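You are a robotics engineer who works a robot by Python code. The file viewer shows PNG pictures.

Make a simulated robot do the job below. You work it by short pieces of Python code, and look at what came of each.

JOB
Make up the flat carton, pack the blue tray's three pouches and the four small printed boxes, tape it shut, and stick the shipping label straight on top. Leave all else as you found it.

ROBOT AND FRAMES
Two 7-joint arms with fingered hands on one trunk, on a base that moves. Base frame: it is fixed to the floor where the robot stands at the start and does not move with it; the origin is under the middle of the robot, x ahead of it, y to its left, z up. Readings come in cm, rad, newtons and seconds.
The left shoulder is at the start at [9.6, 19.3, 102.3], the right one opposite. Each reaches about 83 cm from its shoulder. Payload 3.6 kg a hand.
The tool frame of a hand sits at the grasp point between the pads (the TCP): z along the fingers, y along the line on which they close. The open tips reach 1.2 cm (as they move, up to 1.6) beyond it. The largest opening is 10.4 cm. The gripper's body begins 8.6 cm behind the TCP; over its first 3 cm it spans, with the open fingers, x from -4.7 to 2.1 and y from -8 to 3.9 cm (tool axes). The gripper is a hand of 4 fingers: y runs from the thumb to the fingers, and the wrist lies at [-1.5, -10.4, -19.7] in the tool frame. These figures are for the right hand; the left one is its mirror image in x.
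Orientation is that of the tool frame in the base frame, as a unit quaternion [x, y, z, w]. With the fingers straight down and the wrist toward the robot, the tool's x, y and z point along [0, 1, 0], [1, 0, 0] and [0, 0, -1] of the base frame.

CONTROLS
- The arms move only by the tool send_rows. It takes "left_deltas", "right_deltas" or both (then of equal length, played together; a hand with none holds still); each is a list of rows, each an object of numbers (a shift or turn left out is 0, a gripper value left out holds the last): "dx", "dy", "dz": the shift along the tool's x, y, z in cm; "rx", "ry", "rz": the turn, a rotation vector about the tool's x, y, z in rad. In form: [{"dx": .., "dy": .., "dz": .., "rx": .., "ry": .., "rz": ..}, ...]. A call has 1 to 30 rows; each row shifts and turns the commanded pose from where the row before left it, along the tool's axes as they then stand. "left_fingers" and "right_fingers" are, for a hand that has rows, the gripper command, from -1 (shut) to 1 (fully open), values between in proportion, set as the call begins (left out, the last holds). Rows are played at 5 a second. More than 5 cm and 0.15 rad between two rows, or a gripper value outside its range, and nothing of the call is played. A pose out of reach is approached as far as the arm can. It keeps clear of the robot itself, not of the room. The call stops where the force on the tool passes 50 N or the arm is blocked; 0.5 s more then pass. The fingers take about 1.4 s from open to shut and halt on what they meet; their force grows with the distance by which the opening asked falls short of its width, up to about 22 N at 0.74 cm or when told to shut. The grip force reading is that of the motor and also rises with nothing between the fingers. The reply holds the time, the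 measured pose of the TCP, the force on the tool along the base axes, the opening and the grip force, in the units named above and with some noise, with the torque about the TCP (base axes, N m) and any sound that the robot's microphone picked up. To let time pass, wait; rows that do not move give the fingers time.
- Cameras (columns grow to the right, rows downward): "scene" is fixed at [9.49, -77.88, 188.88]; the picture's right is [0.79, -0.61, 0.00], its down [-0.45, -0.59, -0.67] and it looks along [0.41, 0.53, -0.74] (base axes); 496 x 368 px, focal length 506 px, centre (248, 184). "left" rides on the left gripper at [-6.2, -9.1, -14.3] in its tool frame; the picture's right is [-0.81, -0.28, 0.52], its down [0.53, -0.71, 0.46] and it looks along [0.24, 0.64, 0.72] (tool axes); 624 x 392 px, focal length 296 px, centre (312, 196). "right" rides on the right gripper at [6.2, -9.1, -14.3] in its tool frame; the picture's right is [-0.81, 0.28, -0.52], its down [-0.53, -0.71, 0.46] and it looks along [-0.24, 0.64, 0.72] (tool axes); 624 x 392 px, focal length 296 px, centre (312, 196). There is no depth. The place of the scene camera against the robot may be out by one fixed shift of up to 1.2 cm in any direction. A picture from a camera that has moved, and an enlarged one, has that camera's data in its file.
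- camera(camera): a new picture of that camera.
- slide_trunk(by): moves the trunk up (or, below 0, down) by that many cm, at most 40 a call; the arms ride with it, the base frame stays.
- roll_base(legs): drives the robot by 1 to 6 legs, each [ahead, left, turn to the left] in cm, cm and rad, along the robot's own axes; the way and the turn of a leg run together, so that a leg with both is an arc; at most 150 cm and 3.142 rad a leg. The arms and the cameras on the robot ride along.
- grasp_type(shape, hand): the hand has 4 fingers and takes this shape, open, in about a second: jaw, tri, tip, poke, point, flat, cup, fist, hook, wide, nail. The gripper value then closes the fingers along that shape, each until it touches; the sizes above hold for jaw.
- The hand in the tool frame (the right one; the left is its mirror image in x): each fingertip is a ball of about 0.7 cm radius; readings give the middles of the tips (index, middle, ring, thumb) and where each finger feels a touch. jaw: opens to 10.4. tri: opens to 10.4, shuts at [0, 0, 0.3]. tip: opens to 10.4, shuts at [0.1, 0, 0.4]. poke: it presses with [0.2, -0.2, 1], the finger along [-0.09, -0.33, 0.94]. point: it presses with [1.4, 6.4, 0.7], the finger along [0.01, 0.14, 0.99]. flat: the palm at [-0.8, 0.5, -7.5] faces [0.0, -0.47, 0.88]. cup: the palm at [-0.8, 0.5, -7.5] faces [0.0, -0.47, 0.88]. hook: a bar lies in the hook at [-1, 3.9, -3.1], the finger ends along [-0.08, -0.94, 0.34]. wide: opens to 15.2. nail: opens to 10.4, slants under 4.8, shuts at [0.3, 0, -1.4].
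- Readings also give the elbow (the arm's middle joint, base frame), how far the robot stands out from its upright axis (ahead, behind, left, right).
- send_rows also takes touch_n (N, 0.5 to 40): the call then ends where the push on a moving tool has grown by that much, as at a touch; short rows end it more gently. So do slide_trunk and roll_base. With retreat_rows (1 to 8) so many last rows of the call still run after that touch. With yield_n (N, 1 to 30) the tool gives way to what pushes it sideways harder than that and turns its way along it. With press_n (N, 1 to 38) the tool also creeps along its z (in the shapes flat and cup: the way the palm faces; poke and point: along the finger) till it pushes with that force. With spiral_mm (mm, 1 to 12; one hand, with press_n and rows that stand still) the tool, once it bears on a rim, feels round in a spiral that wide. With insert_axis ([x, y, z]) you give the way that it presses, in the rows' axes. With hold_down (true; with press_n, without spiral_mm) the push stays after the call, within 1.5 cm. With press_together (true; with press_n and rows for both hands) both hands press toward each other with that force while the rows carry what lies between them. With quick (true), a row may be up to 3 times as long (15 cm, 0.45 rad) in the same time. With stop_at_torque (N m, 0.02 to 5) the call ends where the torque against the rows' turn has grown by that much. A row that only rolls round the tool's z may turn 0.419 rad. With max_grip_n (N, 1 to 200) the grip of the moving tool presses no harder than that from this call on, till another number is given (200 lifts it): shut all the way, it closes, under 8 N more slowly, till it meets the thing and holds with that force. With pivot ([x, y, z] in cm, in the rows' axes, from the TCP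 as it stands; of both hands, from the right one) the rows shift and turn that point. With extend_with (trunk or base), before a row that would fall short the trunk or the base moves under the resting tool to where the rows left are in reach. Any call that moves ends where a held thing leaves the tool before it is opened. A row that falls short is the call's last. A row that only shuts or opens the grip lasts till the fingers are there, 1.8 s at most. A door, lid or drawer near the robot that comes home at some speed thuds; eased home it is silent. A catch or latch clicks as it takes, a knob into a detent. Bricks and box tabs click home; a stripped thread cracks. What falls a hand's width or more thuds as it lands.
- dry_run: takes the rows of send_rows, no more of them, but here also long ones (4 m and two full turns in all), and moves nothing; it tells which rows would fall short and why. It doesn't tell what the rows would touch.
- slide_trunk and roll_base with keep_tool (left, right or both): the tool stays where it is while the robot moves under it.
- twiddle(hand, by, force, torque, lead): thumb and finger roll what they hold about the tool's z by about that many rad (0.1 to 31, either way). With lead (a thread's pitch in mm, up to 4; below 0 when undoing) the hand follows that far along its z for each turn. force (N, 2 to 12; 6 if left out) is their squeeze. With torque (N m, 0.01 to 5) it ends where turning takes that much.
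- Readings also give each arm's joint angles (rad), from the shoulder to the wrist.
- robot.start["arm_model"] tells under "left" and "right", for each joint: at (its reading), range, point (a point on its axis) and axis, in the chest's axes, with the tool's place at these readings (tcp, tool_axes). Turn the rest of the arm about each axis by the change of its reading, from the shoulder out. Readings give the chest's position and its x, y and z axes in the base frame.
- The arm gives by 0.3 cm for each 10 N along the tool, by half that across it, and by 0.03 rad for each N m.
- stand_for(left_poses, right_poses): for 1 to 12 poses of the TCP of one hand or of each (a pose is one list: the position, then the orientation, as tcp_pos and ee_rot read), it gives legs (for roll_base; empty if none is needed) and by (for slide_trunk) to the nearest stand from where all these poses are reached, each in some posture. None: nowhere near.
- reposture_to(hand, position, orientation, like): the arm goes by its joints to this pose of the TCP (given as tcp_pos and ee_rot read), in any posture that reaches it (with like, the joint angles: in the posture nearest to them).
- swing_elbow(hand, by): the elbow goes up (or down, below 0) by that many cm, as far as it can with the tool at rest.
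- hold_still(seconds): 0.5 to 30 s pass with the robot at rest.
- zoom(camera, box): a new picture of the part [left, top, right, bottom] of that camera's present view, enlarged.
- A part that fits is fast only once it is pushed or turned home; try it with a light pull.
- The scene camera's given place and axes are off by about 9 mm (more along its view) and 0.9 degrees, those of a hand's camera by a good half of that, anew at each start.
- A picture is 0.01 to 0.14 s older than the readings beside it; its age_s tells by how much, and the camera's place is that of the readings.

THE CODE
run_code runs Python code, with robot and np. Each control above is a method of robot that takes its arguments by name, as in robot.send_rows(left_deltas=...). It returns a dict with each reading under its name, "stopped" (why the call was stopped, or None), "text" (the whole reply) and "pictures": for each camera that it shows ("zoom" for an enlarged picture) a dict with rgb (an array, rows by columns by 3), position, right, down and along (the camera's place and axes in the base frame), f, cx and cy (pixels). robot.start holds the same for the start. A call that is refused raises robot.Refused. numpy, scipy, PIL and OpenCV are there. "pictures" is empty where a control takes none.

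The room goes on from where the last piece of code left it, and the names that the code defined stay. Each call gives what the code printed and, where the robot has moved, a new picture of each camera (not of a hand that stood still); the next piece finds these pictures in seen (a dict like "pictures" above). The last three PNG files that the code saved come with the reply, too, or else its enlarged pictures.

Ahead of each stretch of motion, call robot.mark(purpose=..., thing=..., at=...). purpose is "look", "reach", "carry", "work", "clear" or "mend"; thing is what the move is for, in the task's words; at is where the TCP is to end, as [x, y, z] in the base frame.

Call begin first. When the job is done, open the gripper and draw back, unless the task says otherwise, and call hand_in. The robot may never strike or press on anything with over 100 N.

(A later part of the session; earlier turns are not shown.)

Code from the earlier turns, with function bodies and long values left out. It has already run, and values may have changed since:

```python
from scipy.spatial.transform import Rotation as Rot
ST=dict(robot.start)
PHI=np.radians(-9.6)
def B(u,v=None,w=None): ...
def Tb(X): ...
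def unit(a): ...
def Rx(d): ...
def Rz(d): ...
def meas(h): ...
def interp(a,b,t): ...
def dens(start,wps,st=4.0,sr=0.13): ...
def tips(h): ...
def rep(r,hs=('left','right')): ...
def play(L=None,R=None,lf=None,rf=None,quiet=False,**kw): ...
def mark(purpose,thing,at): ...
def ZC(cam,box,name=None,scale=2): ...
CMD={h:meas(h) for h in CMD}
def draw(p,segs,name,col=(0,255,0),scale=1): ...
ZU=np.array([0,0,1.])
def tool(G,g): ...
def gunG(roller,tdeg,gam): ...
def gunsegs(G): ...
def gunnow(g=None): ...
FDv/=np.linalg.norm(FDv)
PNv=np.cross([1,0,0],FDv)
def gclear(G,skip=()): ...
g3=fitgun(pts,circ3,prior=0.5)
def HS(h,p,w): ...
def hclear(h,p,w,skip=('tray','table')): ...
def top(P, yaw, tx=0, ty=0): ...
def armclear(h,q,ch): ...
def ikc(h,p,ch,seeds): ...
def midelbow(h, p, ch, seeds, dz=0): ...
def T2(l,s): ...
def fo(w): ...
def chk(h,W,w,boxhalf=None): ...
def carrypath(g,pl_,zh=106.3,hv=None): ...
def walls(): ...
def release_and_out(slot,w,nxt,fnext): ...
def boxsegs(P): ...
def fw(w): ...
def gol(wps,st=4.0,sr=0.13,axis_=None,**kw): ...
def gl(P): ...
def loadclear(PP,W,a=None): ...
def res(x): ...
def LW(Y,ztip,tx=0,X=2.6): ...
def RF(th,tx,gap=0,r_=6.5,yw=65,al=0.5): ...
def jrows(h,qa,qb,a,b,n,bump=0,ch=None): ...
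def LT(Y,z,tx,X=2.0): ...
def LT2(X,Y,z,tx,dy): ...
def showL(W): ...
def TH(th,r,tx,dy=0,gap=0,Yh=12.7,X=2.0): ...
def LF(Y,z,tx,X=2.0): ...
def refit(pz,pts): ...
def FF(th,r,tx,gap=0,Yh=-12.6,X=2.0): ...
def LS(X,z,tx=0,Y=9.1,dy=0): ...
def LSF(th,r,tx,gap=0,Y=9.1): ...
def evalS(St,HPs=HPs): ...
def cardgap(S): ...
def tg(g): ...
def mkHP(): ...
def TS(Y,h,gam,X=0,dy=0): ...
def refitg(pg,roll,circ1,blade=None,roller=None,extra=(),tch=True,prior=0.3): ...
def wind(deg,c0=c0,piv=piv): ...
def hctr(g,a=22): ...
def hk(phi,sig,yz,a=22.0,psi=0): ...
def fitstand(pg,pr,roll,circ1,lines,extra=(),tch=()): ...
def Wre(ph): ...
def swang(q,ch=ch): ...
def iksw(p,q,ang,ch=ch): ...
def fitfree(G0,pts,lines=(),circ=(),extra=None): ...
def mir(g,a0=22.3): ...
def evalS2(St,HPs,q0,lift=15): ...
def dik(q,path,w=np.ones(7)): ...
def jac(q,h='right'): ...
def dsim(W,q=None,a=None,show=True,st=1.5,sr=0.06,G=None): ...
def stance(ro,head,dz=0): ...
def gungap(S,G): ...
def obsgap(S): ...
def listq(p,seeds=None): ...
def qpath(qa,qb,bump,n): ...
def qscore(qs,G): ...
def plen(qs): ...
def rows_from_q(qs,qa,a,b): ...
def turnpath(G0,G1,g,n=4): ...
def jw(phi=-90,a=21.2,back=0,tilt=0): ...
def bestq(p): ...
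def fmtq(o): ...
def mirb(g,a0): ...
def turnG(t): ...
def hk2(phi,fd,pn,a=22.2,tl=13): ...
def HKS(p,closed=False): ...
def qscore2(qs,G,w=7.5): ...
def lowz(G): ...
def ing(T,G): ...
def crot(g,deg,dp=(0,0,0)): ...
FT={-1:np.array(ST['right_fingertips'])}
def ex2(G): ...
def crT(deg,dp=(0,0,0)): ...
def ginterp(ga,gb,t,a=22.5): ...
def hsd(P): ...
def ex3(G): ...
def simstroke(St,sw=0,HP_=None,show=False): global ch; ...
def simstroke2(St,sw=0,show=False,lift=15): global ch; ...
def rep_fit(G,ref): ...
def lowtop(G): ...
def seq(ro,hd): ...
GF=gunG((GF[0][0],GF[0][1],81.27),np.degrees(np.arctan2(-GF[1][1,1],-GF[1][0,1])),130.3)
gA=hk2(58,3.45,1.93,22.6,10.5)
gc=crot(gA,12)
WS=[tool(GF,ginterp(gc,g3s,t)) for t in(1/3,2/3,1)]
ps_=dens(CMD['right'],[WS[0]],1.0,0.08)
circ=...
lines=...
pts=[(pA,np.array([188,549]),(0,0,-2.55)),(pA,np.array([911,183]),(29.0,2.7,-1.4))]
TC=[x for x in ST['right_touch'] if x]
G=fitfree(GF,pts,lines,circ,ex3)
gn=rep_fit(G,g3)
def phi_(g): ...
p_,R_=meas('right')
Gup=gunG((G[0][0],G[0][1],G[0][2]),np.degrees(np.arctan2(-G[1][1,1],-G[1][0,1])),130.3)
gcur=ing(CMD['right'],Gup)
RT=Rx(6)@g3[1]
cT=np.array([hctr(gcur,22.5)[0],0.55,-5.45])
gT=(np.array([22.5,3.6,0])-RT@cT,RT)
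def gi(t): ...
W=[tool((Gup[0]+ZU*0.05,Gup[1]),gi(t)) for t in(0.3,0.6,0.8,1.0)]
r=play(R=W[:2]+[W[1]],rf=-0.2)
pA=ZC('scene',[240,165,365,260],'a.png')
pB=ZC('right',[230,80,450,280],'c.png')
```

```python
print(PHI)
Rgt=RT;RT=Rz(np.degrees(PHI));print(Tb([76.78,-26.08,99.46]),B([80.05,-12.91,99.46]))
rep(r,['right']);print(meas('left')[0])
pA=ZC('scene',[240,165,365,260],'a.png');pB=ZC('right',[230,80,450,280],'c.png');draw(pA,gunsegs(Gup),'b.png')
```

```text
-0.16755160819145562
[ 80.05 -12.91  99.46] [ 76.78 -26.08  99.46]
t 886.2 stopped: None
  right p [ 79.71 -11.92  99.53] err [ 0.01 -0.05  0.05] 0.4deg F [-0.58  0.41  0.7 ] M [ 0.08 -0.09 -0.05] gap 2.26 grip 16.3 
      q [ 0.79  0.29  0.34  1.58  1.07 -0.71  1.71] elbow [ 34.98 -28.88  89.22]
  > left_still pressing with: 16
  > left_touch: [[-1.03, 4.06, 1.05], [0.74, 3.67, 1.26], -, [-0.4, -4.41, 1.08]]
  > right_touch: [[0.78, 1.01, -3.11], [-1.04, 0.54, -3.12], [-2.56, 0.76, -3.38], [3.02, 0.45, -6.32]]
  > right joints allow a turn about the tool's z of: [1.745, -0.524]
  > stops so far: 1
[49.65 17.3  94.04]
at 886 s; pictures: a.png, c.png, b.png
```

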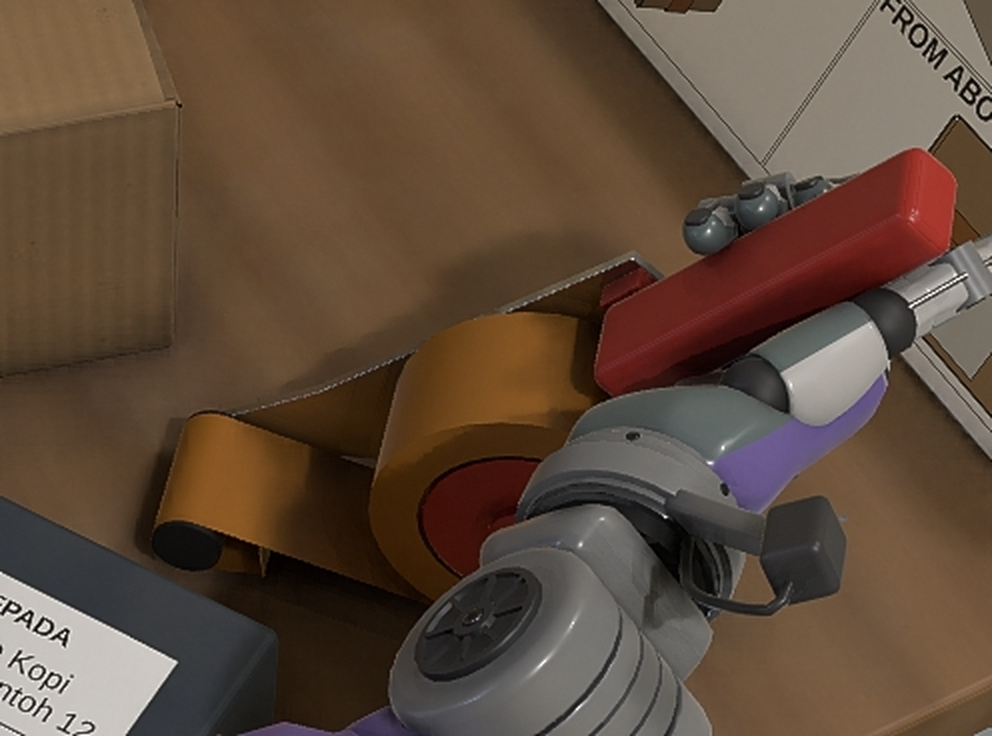

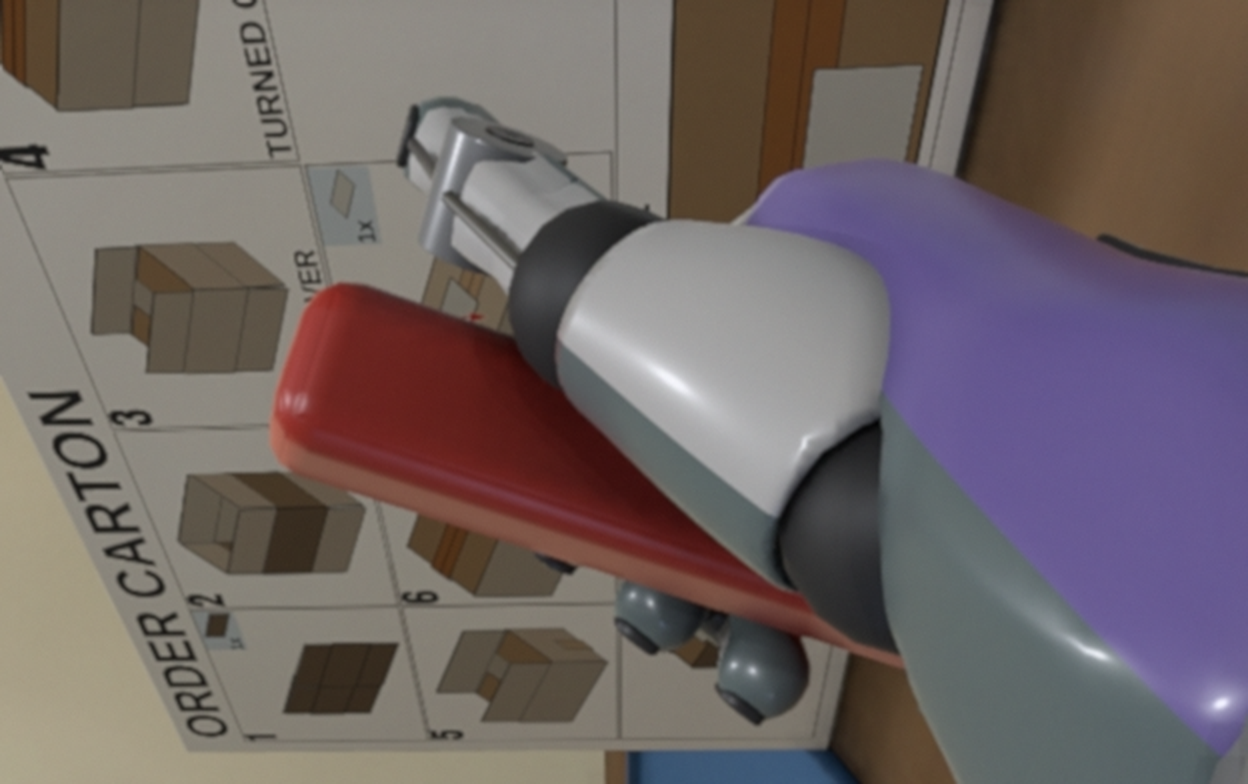

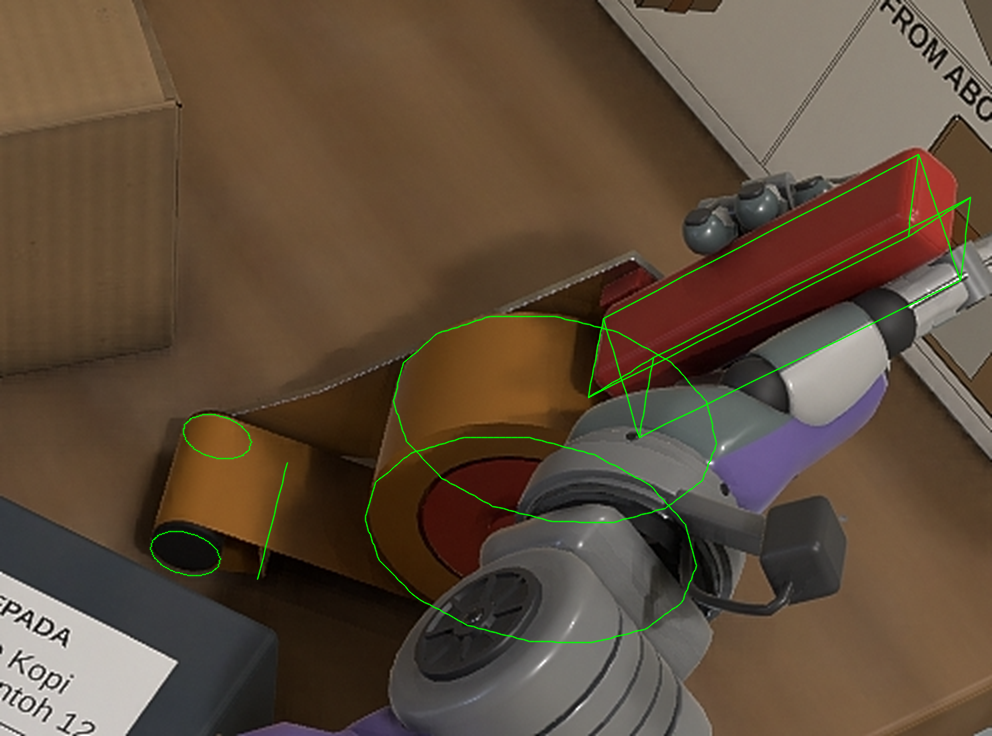

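```python
T1=CMD['right'];piv=np.array([-1,0.9,-5.0]);ax_=unit(np.array([0.96,-0.15,0.22]))
def rollT(T,deg):
    R_=T[1]@Rot.from_rotvec(ax_*np.radians(deg)).as_matrix();return (T[0]+T[1]@piv-R_@piv,R_)
r=play(R=[rollT(T1,2),rollT(T1,4)]+[rollT(T1,4)]*4,rf=-1)
print(ST['right_fingertips'])
pA=ZC('scene',[240,165,365,260],'a.png')
pB=ZC('right',[230,80,450,280],'c.png')
```

```text
t 887.9 stopped: None
  right p [ 79.45 -12.01  99.71] err [ 0.01 -0.12  0.06] 0.2deg F [-0.13 -0.43 -0.6 ] M [-0.08 -0.08 -0.03] gap 2.1 grip 22.8 
      q [ 0.79  0.31  0.34  1.55  1.22 -0.71  1.58] elbow [ 35.5  -29.49  89.45]
  > left_mean force: [0.1, 0.39, 14.99]
  > left_still pressing with: 16
  > left_touch: [[-0.9, 3.67, 1.18], [0.72, 3.76, 1.17], -, [-0.36, -4.19, 1.15]]
  > right_mean force: [-0.14, 0.01, 0.2]
  > right_touch: [[0.68, 0.77, -3.19], [-1.05, 0.37, -3.13], [-2.52, 0.51, -3.51], [3.01, 0.36, -6.28]]
  > right joints allow a turn about the tool's z of: [1.571, -0.349]
  > stops so far: 1
[[0.69, 0.98, -2.73], [-0.95, 0.64, -2.64], [-2.6, -0.34, -3.59], [5.22, 4.68, -4.25]]
at 888 s; pictures: scene, right, left, a.png, c.png
```

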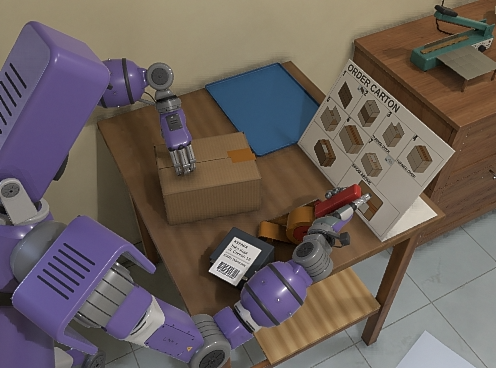

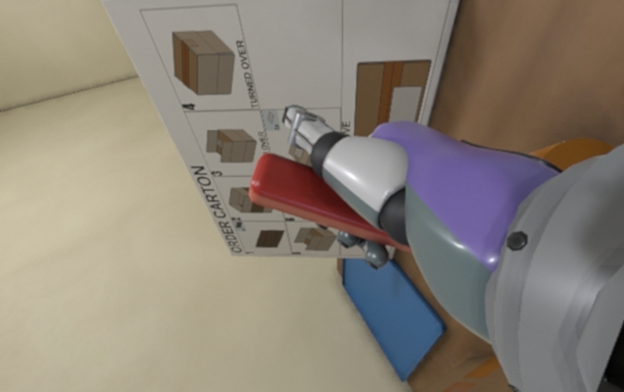

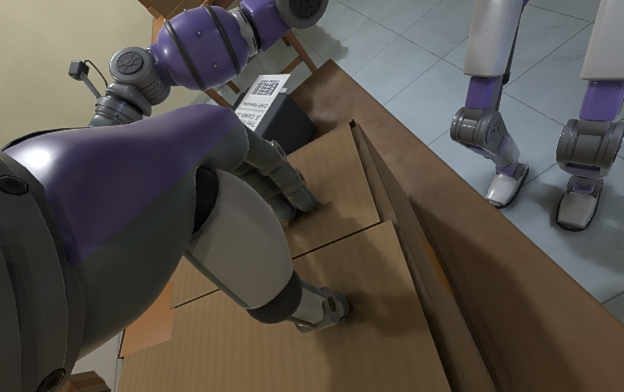

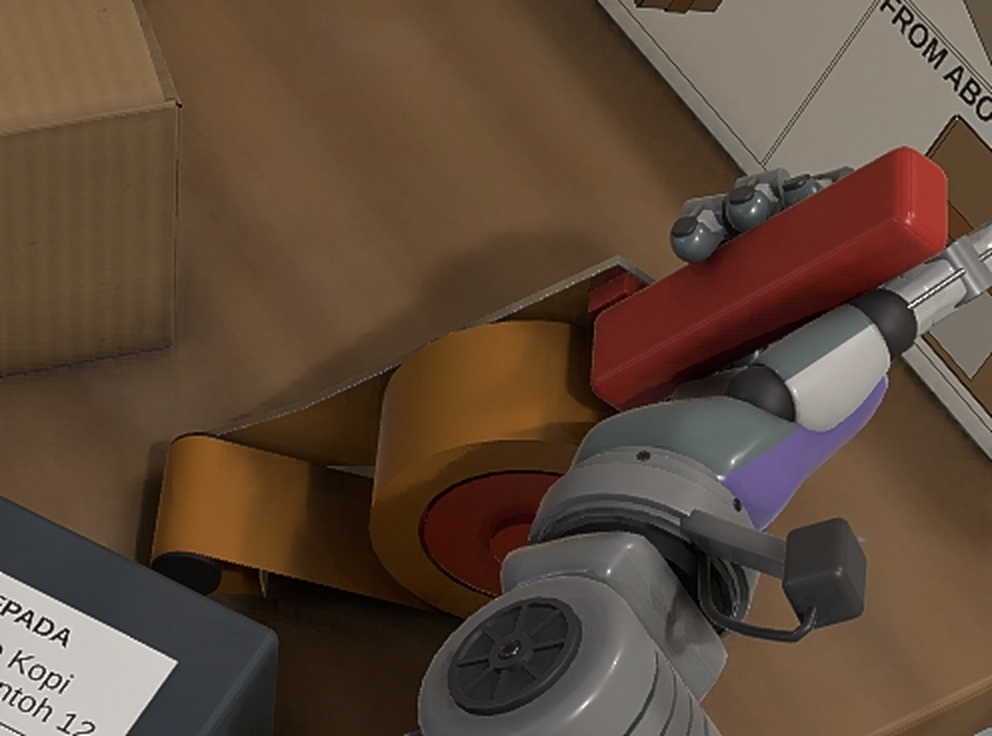

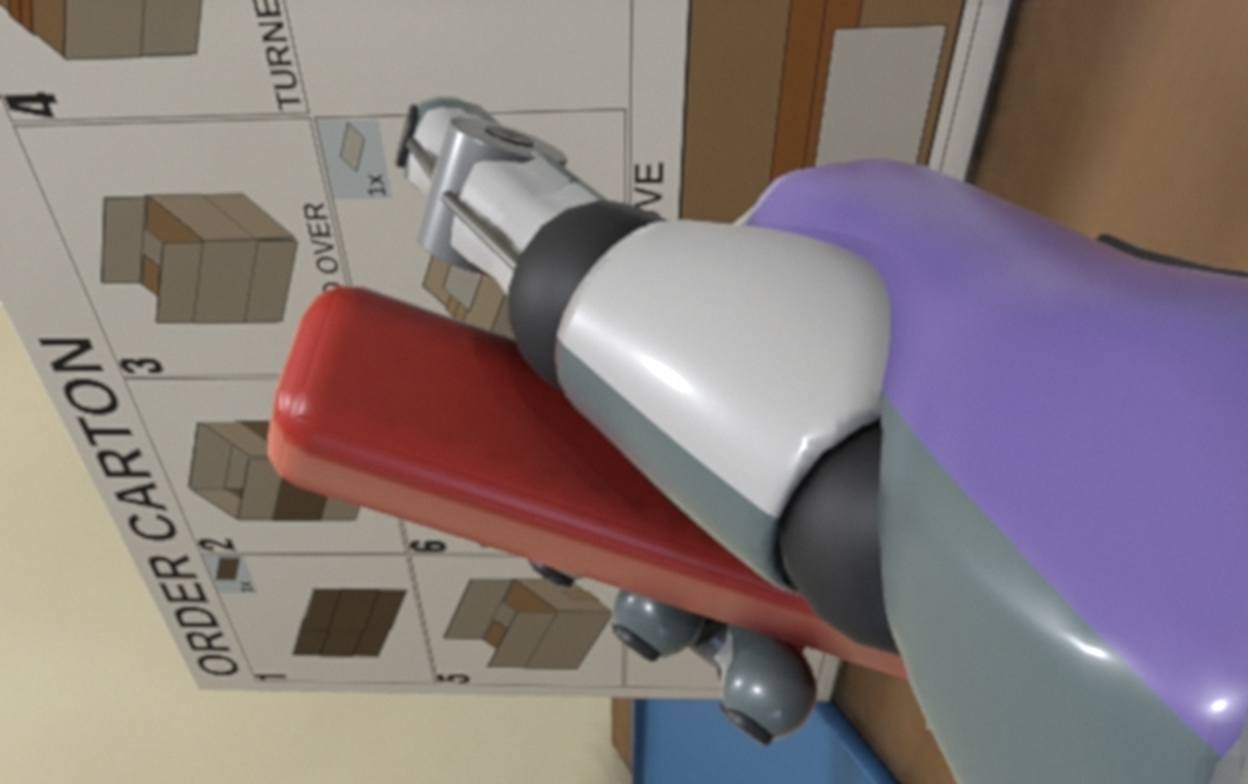

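```python
circ=[(pA,[(370,520),(390,478),(450,450),(520,441),(570,442),(395,580),(455,615)],(10.5,5.95,-2.55,5.4)),(pA,[(385,385),(420,348),(480,325),(540,321)],(10.5,5.95,2.55,5.4)),(pA,[(150,566),(180,552),(221,576),(205,596)],(0,0,-2.55,1.2)),(pA,[(195,434)],(0,0,2.55,1.2))]
lines=[(pA,[(605,311),(890,153)],((17,2.65,1.45),(29,2.65,1.45))),(pA,[(720,372),(935,256)],((17,4.55,-1.45),(29,4.55,-1.45))),
(pB,[(295,485),(900,675)],((17,2.55,1.25),(29,2.55,1.25))),(pB,[(355,288),(510,340)],((17,4.62,-1.3),(29,4.62,-1.3))),(pB,[(305,312),(275,400)],((29.2,2.55,-1.15),(29.2,4.65,-1.15)))]
pts=[(pA,np.array([905,222]),(29.0,2.7,-1.4)),(pB,np.array([292,415]),(29.0,2.7,-1.4))]
TC=[x for x in ST['right_touch'] if x]
G=fitfree(gunnow(g3),pts,lines,circ,ex3);gn=rep_fit(G,g3)
print('phi',phi_(gn),gn[1].round(2).tolist(),'low',lowz(G),'gun turned',np.degrees(Rot.from_matrix(GF[1].T@G[1]).as_rotvec()).round(1),gclear(G,skip=('table',)))
p_,R_=meas('right')
print([((R_@np.array(t)+p_-G[0])@G[1]).round(2) for t in TC]);print(((tips('right')-G[0])@G[1]).round(2))
draw(pA,gunsegs(G),'b.png');draw(pB,gunsegs(G),'c.png')
```

```text
res [-0.05 -0.08 -0.04  0.14  0.14 -0.03  0.07  0.02  0.02  0.06  0.04  0.03  0.05  0.06  0.05  0.05  0.08  0.1   0.03  0.03  0.06  0.05  0.2   0.25  0.29  0.1   0.14  0.01  0.01  0.01  0.04  0.34  0.34
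  0.27]
roller [-17.62 -11.6  -11.5 ] c axis [ 0.94 -0.35  0.02] gam 127.9 g [24.78  1.2   4.21] [-1.49  0.75 -5.34] vs ref [13.   0.6 -1.5] [0.04 0.34 0.34 0.27]
phi 25.47805403172572 [[0.96, -0.14, 0.23], [0.23, 0.89, -0.39], [-0.15, 0.43, 0.89]] low [0.09 0.12] gun turned [ 1.7  0.2 -0.3] (3.9, 'printer')
[array([24.58,  3.28,  1.59]), array([22.99,  2.5 ,  1.74]), array([21.47,  2.44,  1.68]), array([26.16,  4.64, -1.7 ])]
[[24.67  3.29  2.09]
 [23.16  2.58  2.28]
 [21.5   1.69  1.26]
 [28.13  8.22  1.61]]
at 888 s; pictures: b.png, c.png
```

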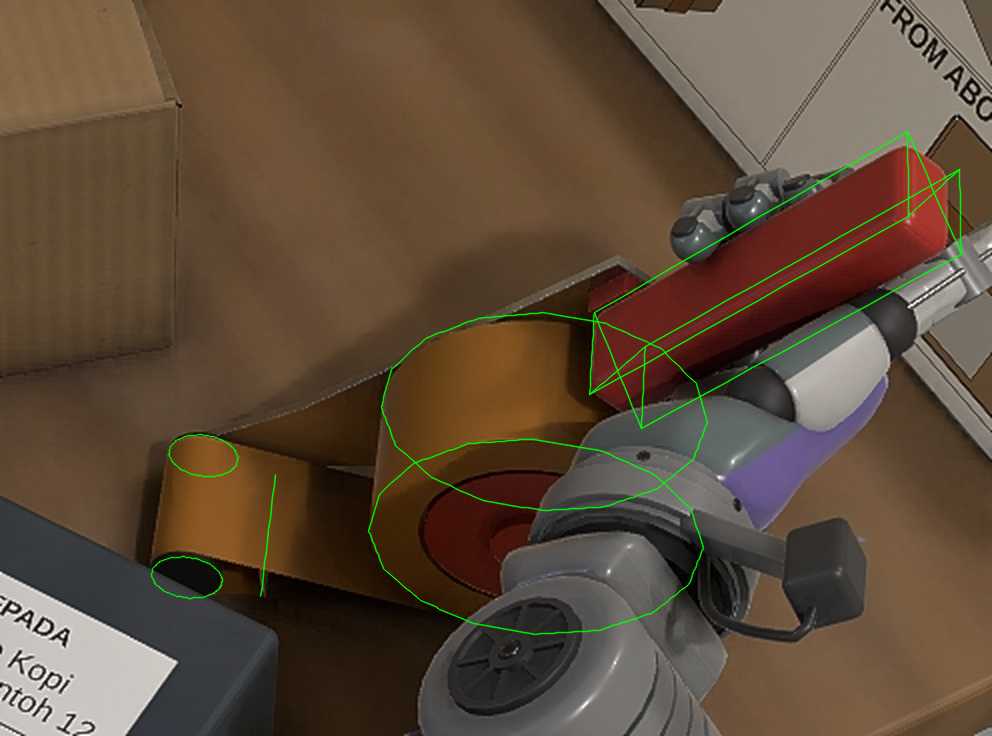

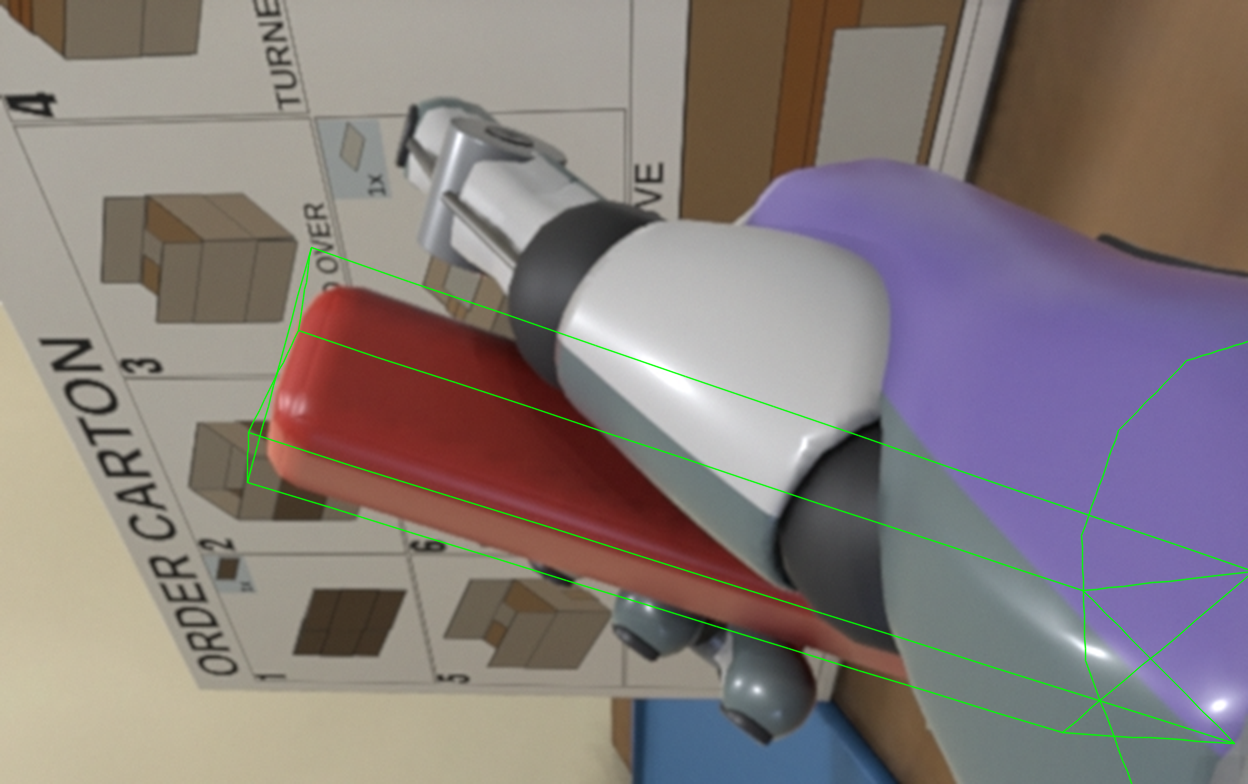

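```python
Rg=G[1]@Rx(-1.7);pv=np.array([12,5.5,0]);G1=(G[0]+G[1]@pv-Rg@pv,Rg)
GF=gunG((G1[0][0],G1[0][1],81.27),np.degrees(np.arctan2(-G1[1][1,1],-G1[1][0,1])),130.3);print(GF[0],GF[1][:,2],ing(GF,G)[0],hctr(ing(CMD['right'],GF),22.5))
def gmk(phi,y,z,ay,az,a=22.6,x=-1):
    av=unit(np.array([1,ay,az]));c0=np.array([0,np.sin(np.radians(phi)),np.cos(np.radians(phi))]);cv=unit(c0-av*(av@c0));R_=np.array([av,np.cross(cv,av),cv])
    return (np.array([a,3.6,0])-R_@np.array([x,y,z]),R_)
print(hctr(gA,22.6),gA[1][0],phi_(gA))
gB=hk2(58,3.2,2.0,22.6,10.5)
W=[tool(GF,gmk(35,1.35,-4.75,-0.13,0.2)),tool(GF,gmk(47,1.95,-4.35,-0.11,0.18)),tool(GF,gB)]
q=dsim(W)
mark('mend','tape gun',W[-1][0])
r=play(R=[CMD['right']]+dens(CMD['right'],W,0.7,0.09),rf=1)
print(ST['right_fingertips']);print(((tips('right')-GF[0])@GF[1]).round(2))
pA=ZC('scene',[240,165,365,260],'a.png');draw(pA,gunsegs(GF),'a.png')
pB=ZC('right',[230,80,450,280],'c.png');draw(pB,gunsegs(GF),'c.png')
```

```text
[63.65 -5.12 81.27] [0.6 0.8 0. ] [-0.1   0.09  0.16] [-0.97  0.93 -5.26]
[-1.    2.63 -4.17] [ 0.98 -0.1   0.15] 58.00000000000001
   [ 78. -12. 100.] [ 0.8  0.3  0.4  1.4  1.5 -0.8  1.3] e0.0 m0.73 (4.0, 'printer') (9.6, 'printer', 17) elb [ 36. -30.  90.]
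   [ 77. -13. 100.] [ 0.9  0.3  0.4  1.2  1.8 -1.   1. ] e0.0 m0.75 (4.5, 'printer') (10.4, 'table', 17) elb [ 38. -30.  91.]
   [ 76. -14. 101.] [ 1.   0.4  0.5  1.   1.9 -1.3  0.8] e0.0 m0.72 (4.8, 'printer') (9.5, 'table', 16) elb [ 40. -29.  93.]
t 890.7 stopped: None
  right p [ 75.82 -14.17 100.78] err [-0.02 -0.18  0.21] 0.6deg F [ 0.49 -0.52  0.9 ] M [ 0.01 -0.03  0.02] gap 3.98 grip 0.1 
      q [ 0.99  0.38  0.48  1.    1.93 -1.29  0.81] elbow [ 40.31 -29.34  92.94]
  > left_still pressing with: 16
  > left_touch: [[-1.07, 4.16, 1.04], [0.68, 3.56, 1.24], -, [-0.33, -4.15, 1.13]]
  > right_touch: [[0.79, 2.91, -2.17], -, -, -]
  > right joints allow a turn about the tool's z of: [0.698, -1.047]
  > stops so far: 1
[[0.8, 3.29, -1.7], [-0.96, 3.69, -0.97], [-2.82, 3.19, -1.71], [4.98, 4.76, -4.24]]
[[24.89  2.23  1.94]
 [23.25  1.5   2.68]
 [21.35  1.51  1.88]
 [28.45  5.89  1.8 ]]
at 891 s; pictures: scene, right, a.png, c.png
```

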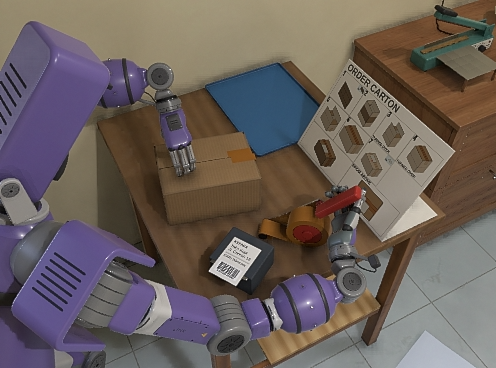

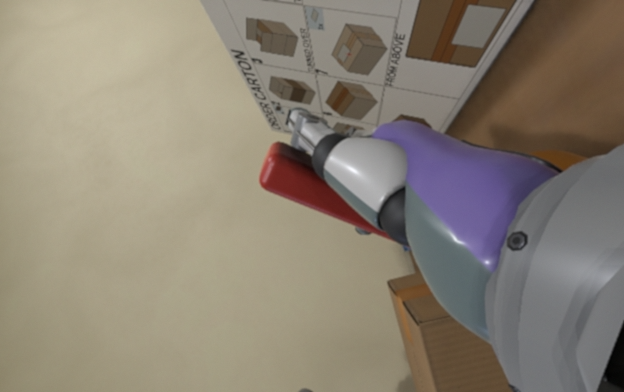

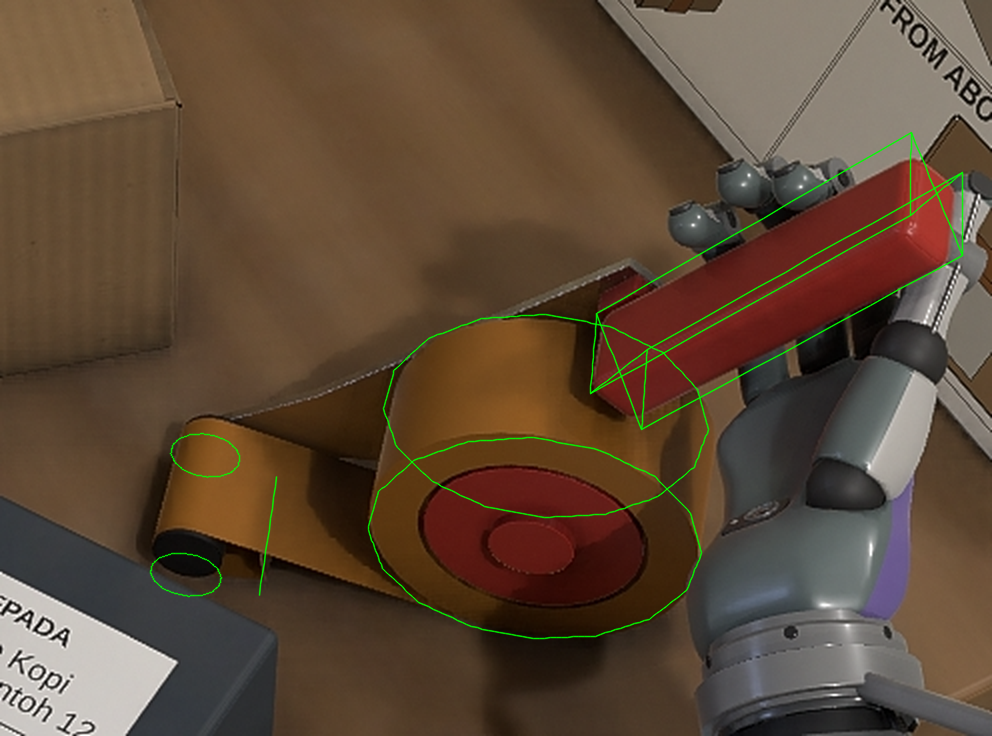

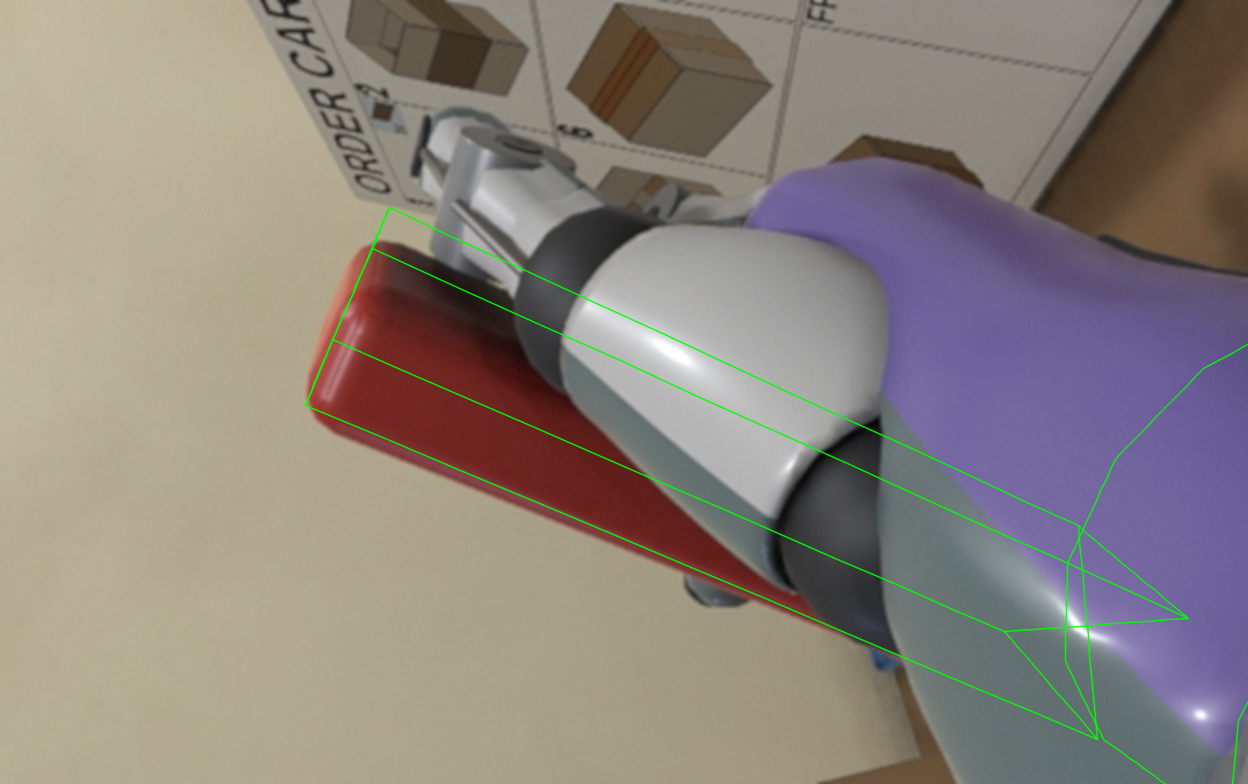

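```python
circ=[(pA,[(370,520),(395,472),(450,442),(520,432),(600,447),(400,585),(460,622),(540,637),(620,625)],(10.5,5.95,-2.55,5.4)),(pA,[(390,385),(420,348),(480,324),(540,318)],(10.5,5.95,2.55,5.4)),(pA,[(152,552),(182,531),(224,556),(190,576)],(0,0,-2.55,1.2)),(pA,[(207,415)],(0,0,2.55,1.2))]
lines=[(pA,[(615,311),(895,163)],((17,2.65,1.45),(29,2.65,1.45))),(pA,[(645,414),(935,268)],((17,4.55,-1.45),(29,4.55,-1.45))),
(pB,[(335,430),(830,626)],((17,2.6,-1.38),(29,2.6,-1.38))),(pB,[(392,243),(480,283)],((17,4.62,1.3),(29,4.62,1.3)))]
pts=[(pA,np.array([188,554]),(0,0,-2.55)),(pA,np.array([910,227]),(29.0,2.7,-1.4))]
TC=[x for x in ST['right_touch'] if x]
G=fitfree(GF,pts,lines,circ,lambda G:list(np.array(ex3(G))-0.2)+list(lowz(G)-0.05));gn=rep_fit(G,gA);print(phi_(gn),G[0],G[1][:,2])
c_=hctr(gn,22.6);print('fd,pn',(c_-[0,0.5,-7.5])@FDv,(c_-[0,0.5,-7.5])@PNv,gn[1][0])
GF=G;gnow=ing(CMD['right'],GF)
```

```text
res [ 0.03  0.12 -0.21  0.03  0.12  0.    0.11  0.01  0.01  0.01  0.07  0.09  0.05  0.2   0.12  0.02  0.08  0.15  0.16  0.02  0.2   0.11  0.15  0.3   0.25  0.06  0.16  0.06  0.1   0.1   0.18  0.03  0.08]
roller [-16.93 -12.06 -11.56] c axis [ 0.91 -0.42  0.  ] gam 127.2 g [24.53 -0.96  0.31] [-1.61  2.28 -4.41] vs ref [ 2.2 -1.7  0.7] [0.38]
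59.85748057295536 [64.18 -4.71 81.34] [0.64 0.76 0.  ]
fd,pn 2.99765278081256 2.0041152176675685 [ 0.98 -0.13  0.15]
at 891 s; pictures: none, as the robot has not moved
```

```python
x0=hctr(gnow,22.6)[0]
SG=[gmk(60,2.5,-4.45,-0.12,0.16,x=x0),gmk(55,1.95,-4.62,-0.14,0.17,x=x0),gmk(50,1.4,-4.95,-0.15,0.2,x=x0),gmk(36,0.85,-5.4,-0.17,0.23,x=x0),gmk(22,0.45,-5.65,-0.18,0.26,x=x0)]
WS=[tool(GF,g) for g in SG];print(hctr(gnow,22.6),[ (w[0]-CMD['right'][0]).round(2) for w in WS])
q=dsim(WS)
mark('reach','tape gun',WS[-1][0])
r=play(R=[WS[0],WS[0]],quiet=True);print(ST.get('right_touch'))
r=play(R=[interp(WS[0],WS[1],0.5),WS[1],WS[1]],rf=0.5,quiet=True)
print(ST['right_fingertips'],ST['right_touch'],ST['right_finger_gap'],ST['right_grasp_force'],Tb(ST['right_force']),Tb(ST['right_moment']))
pA=ZC('scene',[240,165,365,260],'a.png');draw(pA,gunsegs(GF),'a.png')
pB=ZC('right',[230,80,450,280],'c.png');draw(pB,gunsegs(GF),'c.png')
```

```text
[-0.85  2.   -4.31] [array([-0.38, -0.15,  0.31]), array([0.41, 0.47, 0.19]), array([1.27, 1.05, 0.13]), array([ 2.89,  1.8 , -0.29]), array([ 4.38,  1.93, -0.99])]
   [ 75. -14. 101.] [ 1.   0.4  0.5  1.   1.9 -1.3  0.8] e0.0 m0.74 (5.1, 'printer') (9.6, 'table', 17) elb [ 40. -29.  92.]
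   [ 76. -14. 101.] [ 0.9  0.3  0.5  1.1  1.9 -1.2  0.9] e0.0 m0.75 (4.7, 'printer') (9.7, 'table', 17) elb [ 39. -29.  92.]
   [ 77. -13. 101.] [ 0.9  0.3  0.5  1.2  1.8 -1.   1. ] e0.0 m0.73 (4.0, 'printer') (9.8, 'table', 17) elb [ 38. -29.  91.]
   [ 79. -12. 100.] [ 0.8  0.3  0.4  1.4  1.5 -0.8  1.3] e0.0 m0.72 (3.9, 'printer') (9.8, 'printer', 17) elb [ 36. -30.  90.]
   [ 80. -12. 100.] [ 0.8  0.3  0.3  1.6  1.  -0.6  1.8] e0.0 m0.72 (3.5, 'label') (8.6, 'printer', 17) elb [ 35. -30.  89.]
[[0.87, 3.13, -2.3], None, [-3.2, 4.73, -4.78], None]
[[0.83, 1.93, -2.48], [-0.94, 2.09, -2.08], [-2.79, 1.94, -2.45], [4.22, 5.1, -4.28]] [[0.78, 1.79, -2.98], None, [-3.22, 3.75, -5.38], [2.73, -0.18, -6.34]] 2.84 4.9 [0.8  0.64 0.5 ] [-0.04 -0.09  0.04]
at 893 s; pictures: scene, right, a.png, c.png
```

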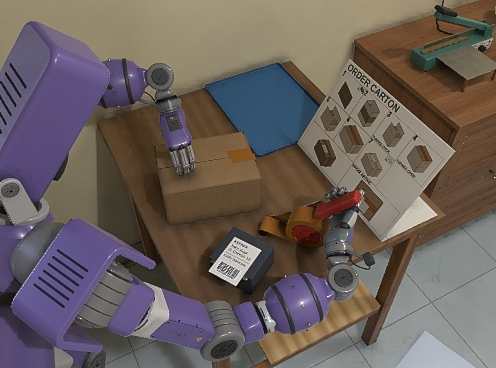

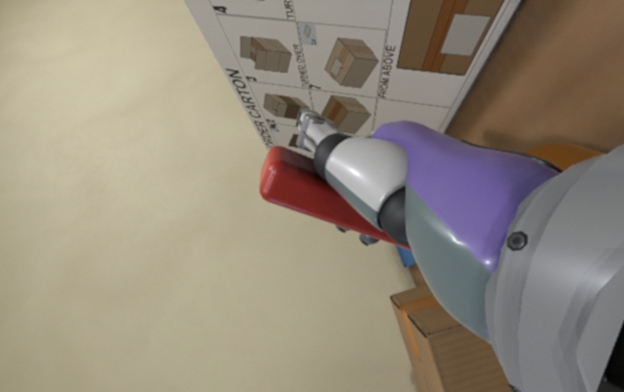

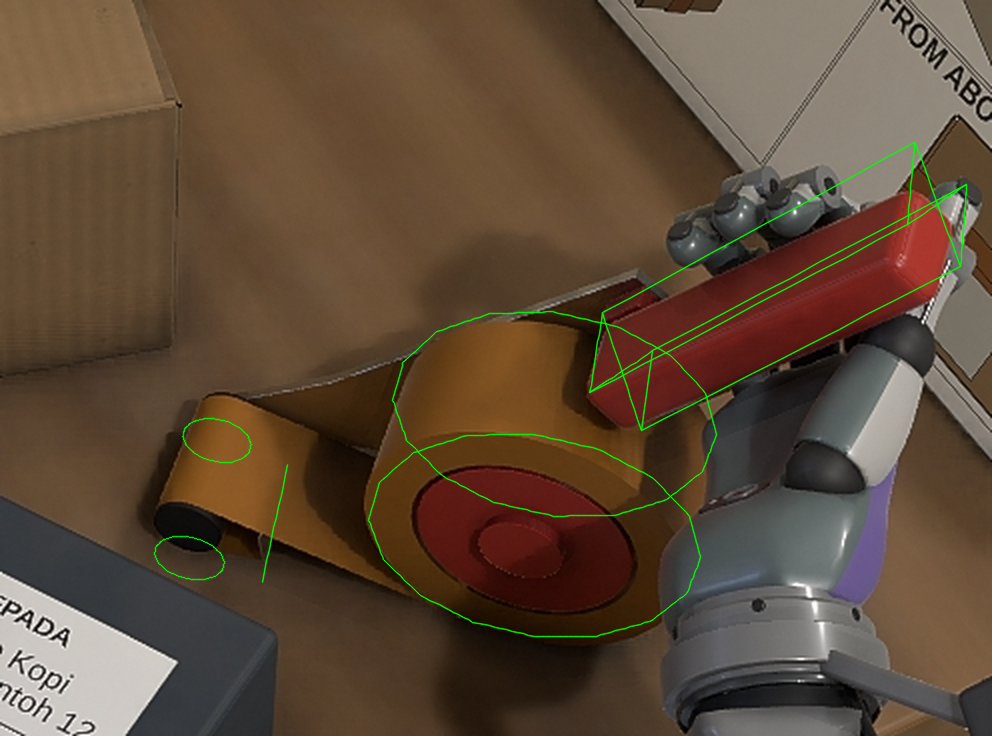

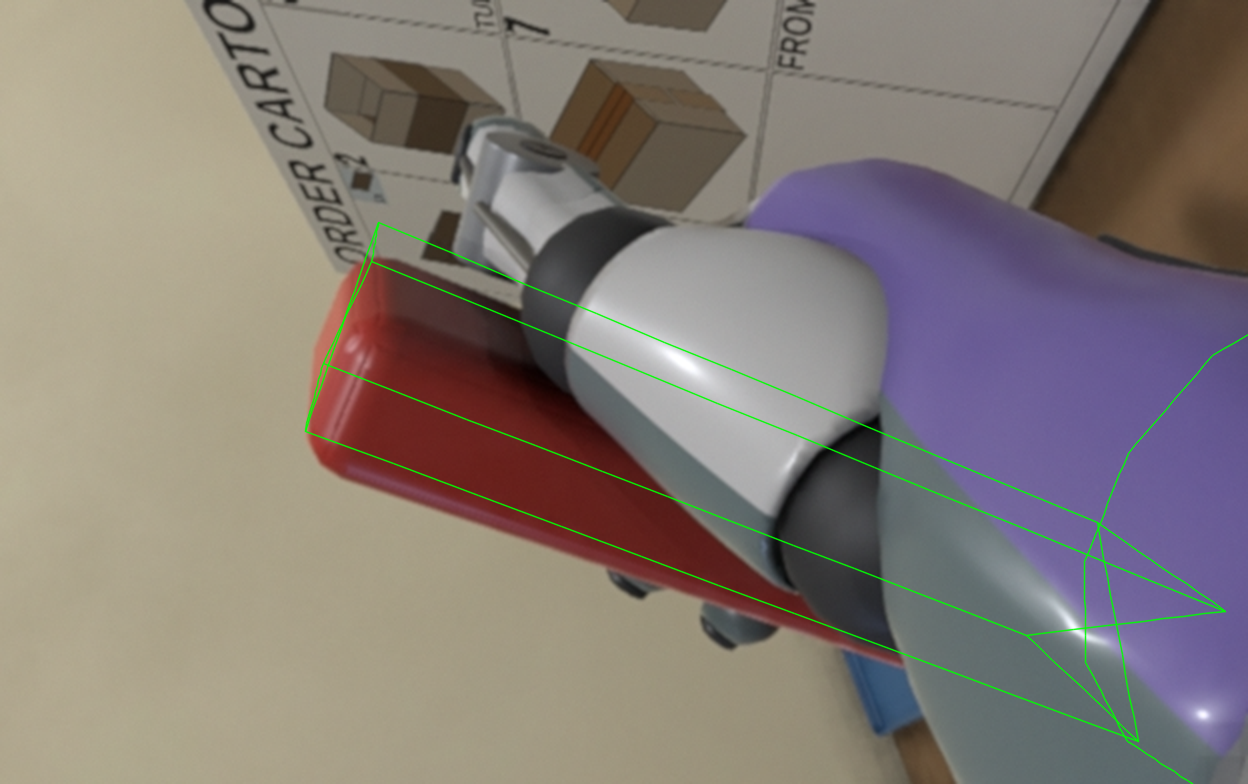

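```python
circ=[(pA,[(365,505),(385,462),(440,436),(510,432),(590,458),(395,578),(460,620),(540,642),(620,635)],(10.5,5.95,-2.55,5.4)),(pA,[(398,378),(430,345),(490,324),(550,322)],(10.5,5.95,2.55,5.4)),(pA,[(153,520),(182,504),(223,533),(195,551)],(0,0,-2.55,1.2)),(pA,[(220,393)],(0,0,2.55,1.2))]
lines=[(pA,[(615,321),(895,194)],((17,2.65,1.45),(29,2.65,1.45))),(pA,[(640,425),(925,302)],((17,4.55,-1.45),(29,4.55,-1.45))),
(pB,[(340,476),(900,664)],((17,2.6,-1.38),(29,2.6,-1.38))),(pB,[(395,258),(520,309)],((17,4.62,1.3),(29,4.62,1.3)))]
pts=[(pA,np.array([188,527]),(0,0,-2.55)),(pA,np.array([901,265]),(29.0,2.7,-1.4)),(pB,np.array([368,335]),(29.0,4.5,-1.4))]
TC=[x for x in ST['right_touch'] if x]
G=fitfree(GF,pts,lines,circ,lambda G:list(np.array(ex3(G))-0.2)+list(0.5*(lowz(G)-0.05)));gn=rep_fit(G,gA);print(phi_(gn),G[0],G[1][:,2],lowz(G),gn[1][0])
p_,R_=meas('right')
print([((R_@np.array(t)+p_-G[0])@G[1]).round(2) for t in TC]);print(((tips('right')-G[0])@G[1]).round(2))
print('free f=0 tips',((FT[0]@R_.T+p_-G[0])@G[1]).round(2))
draw(pA,gunsegs(G),'a.png')
```

```text
res [ 0.03  0.12 -0.14 -0.16  0.24 -0.07  0.19  0.06  0.13  0.06  0.02 -0.01  0.02  0.04  0.05  0.09  0.08  0.04  0.03  0.16  0.08  0.03  0.18  0.22  0.19  0.33  0.26  0.07  0.13  0.05  0.06  0.04  0.12
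  0.16  0.07  0.1   0.1 ]
roller [-16.08 -12.54 -11.38] c axis [ 0.86 -0.52  0.  ] gam 125.7 g [24.41 -1.01  1.68] [-1.56  1.29 -5.08] vs ref [ 1.9 -5.7  1.7] [0.32 0.36 0.27]
58.763723687296554 [64.87 -4.02 81.52] [0.72 0.69 0.  ] [0.26 0.26] [ 0.97 -0.2   0.13]
[array([24.44,  2.55,  1.75]), array([19.86,  4.71,  1.76]), array([26.29,  4.85, -1.45])]
[[24.53  2.21  2.13]
 [22.82  1.58  2.29]
 [21.01  1.43  1.78]
 [26.97  5.99  4.25]]
free f=0 tips [[24.45  2.41  0.95]
 [22.74  1.88  1.18]
 [21.23  1.68  0.33]
 [27.69  5.9   4.3 ]]
at 893 s; pictures: a.png
```

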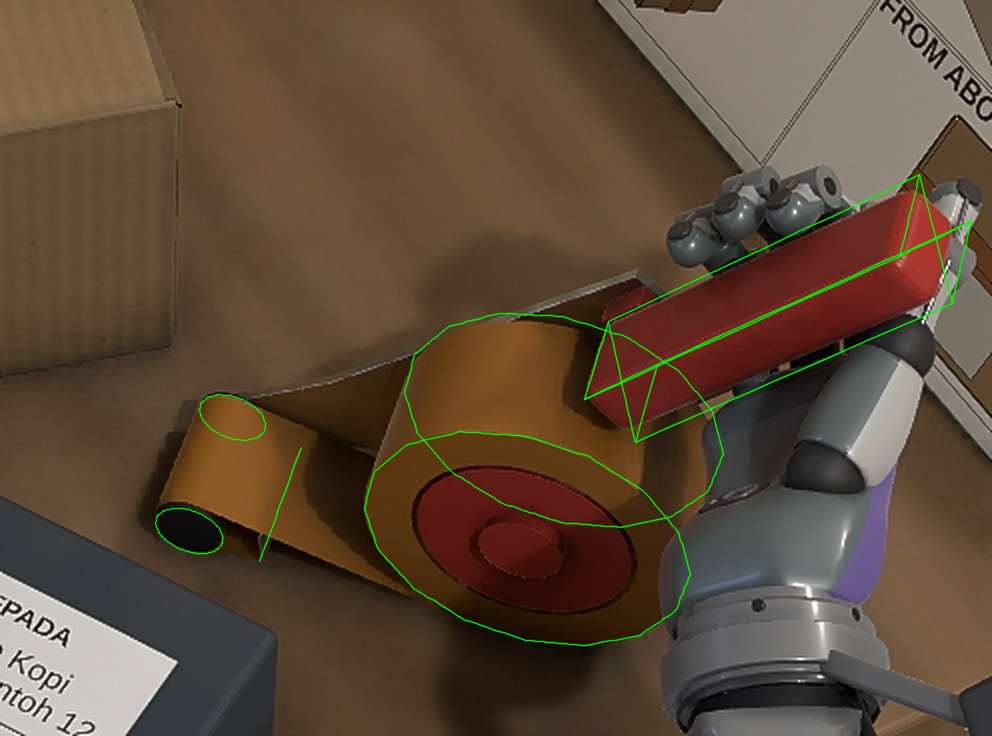

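```python
GF=G;gnow=ing(CMD['right'],GF);c0=hctr(gnow,22.6);print(c0,phi_(gnow),gnow[1][0])
x0=c0[0];dc=c0-hctr(gn,22.6)
w=tool(GF,gmk(49,0.95+dc[1],-5.2+dc[2],-0.2,0.17,x=x0));print(w[0]-CMD['right'][0])
q=dsim([w])
r=play(R=[interp(CMD['right'],w,0.25),interp(CMD['right'],w,0.65),w,w],rf=0.0,quiet=True)
print(ST['right_fingertips'],ST['right_touch'],ST['right_finger_gap'],ST['right_grasp_force'],Tb(ST['right_force']),Tb(ST['right_moment']))
pA=ZC('scene',[240,165,365,260],'a.png');draw(pA,gunsegs(GF),'b.png')
pB=ZC('right',[230,80,450,280],'c.png')
```

```text
[-0.77  1.12 -5.12] 58.53509409541519 [ 0.97 -0.2   0.12]
[ 1.12  0.41 -0.14]
   [ 77. -13. 101.] [ 0.8  0.3  0.4  1.4  1.7 -0.9  1.1] e0.0 m0.72 (4.0, 'printer') (10.0, 'table', 17) elb [ 36. -29.  90.]
[[0.87, 1.28, -3.09], [-0.99, 1.2, -2.84], [-2.74, 1.13, -3.09], [4.62, 4.91, -4.15]] [[0.69, 0.71, -3.41], None, None, [1.97, -1.1, -6.97]] 2.13 2.9 [ 1.    0.68 -0.6 ] [ 0.03 -0.02  0.03]
at 894 s; pictures: scene, right, a.png, b.png, c.png
```

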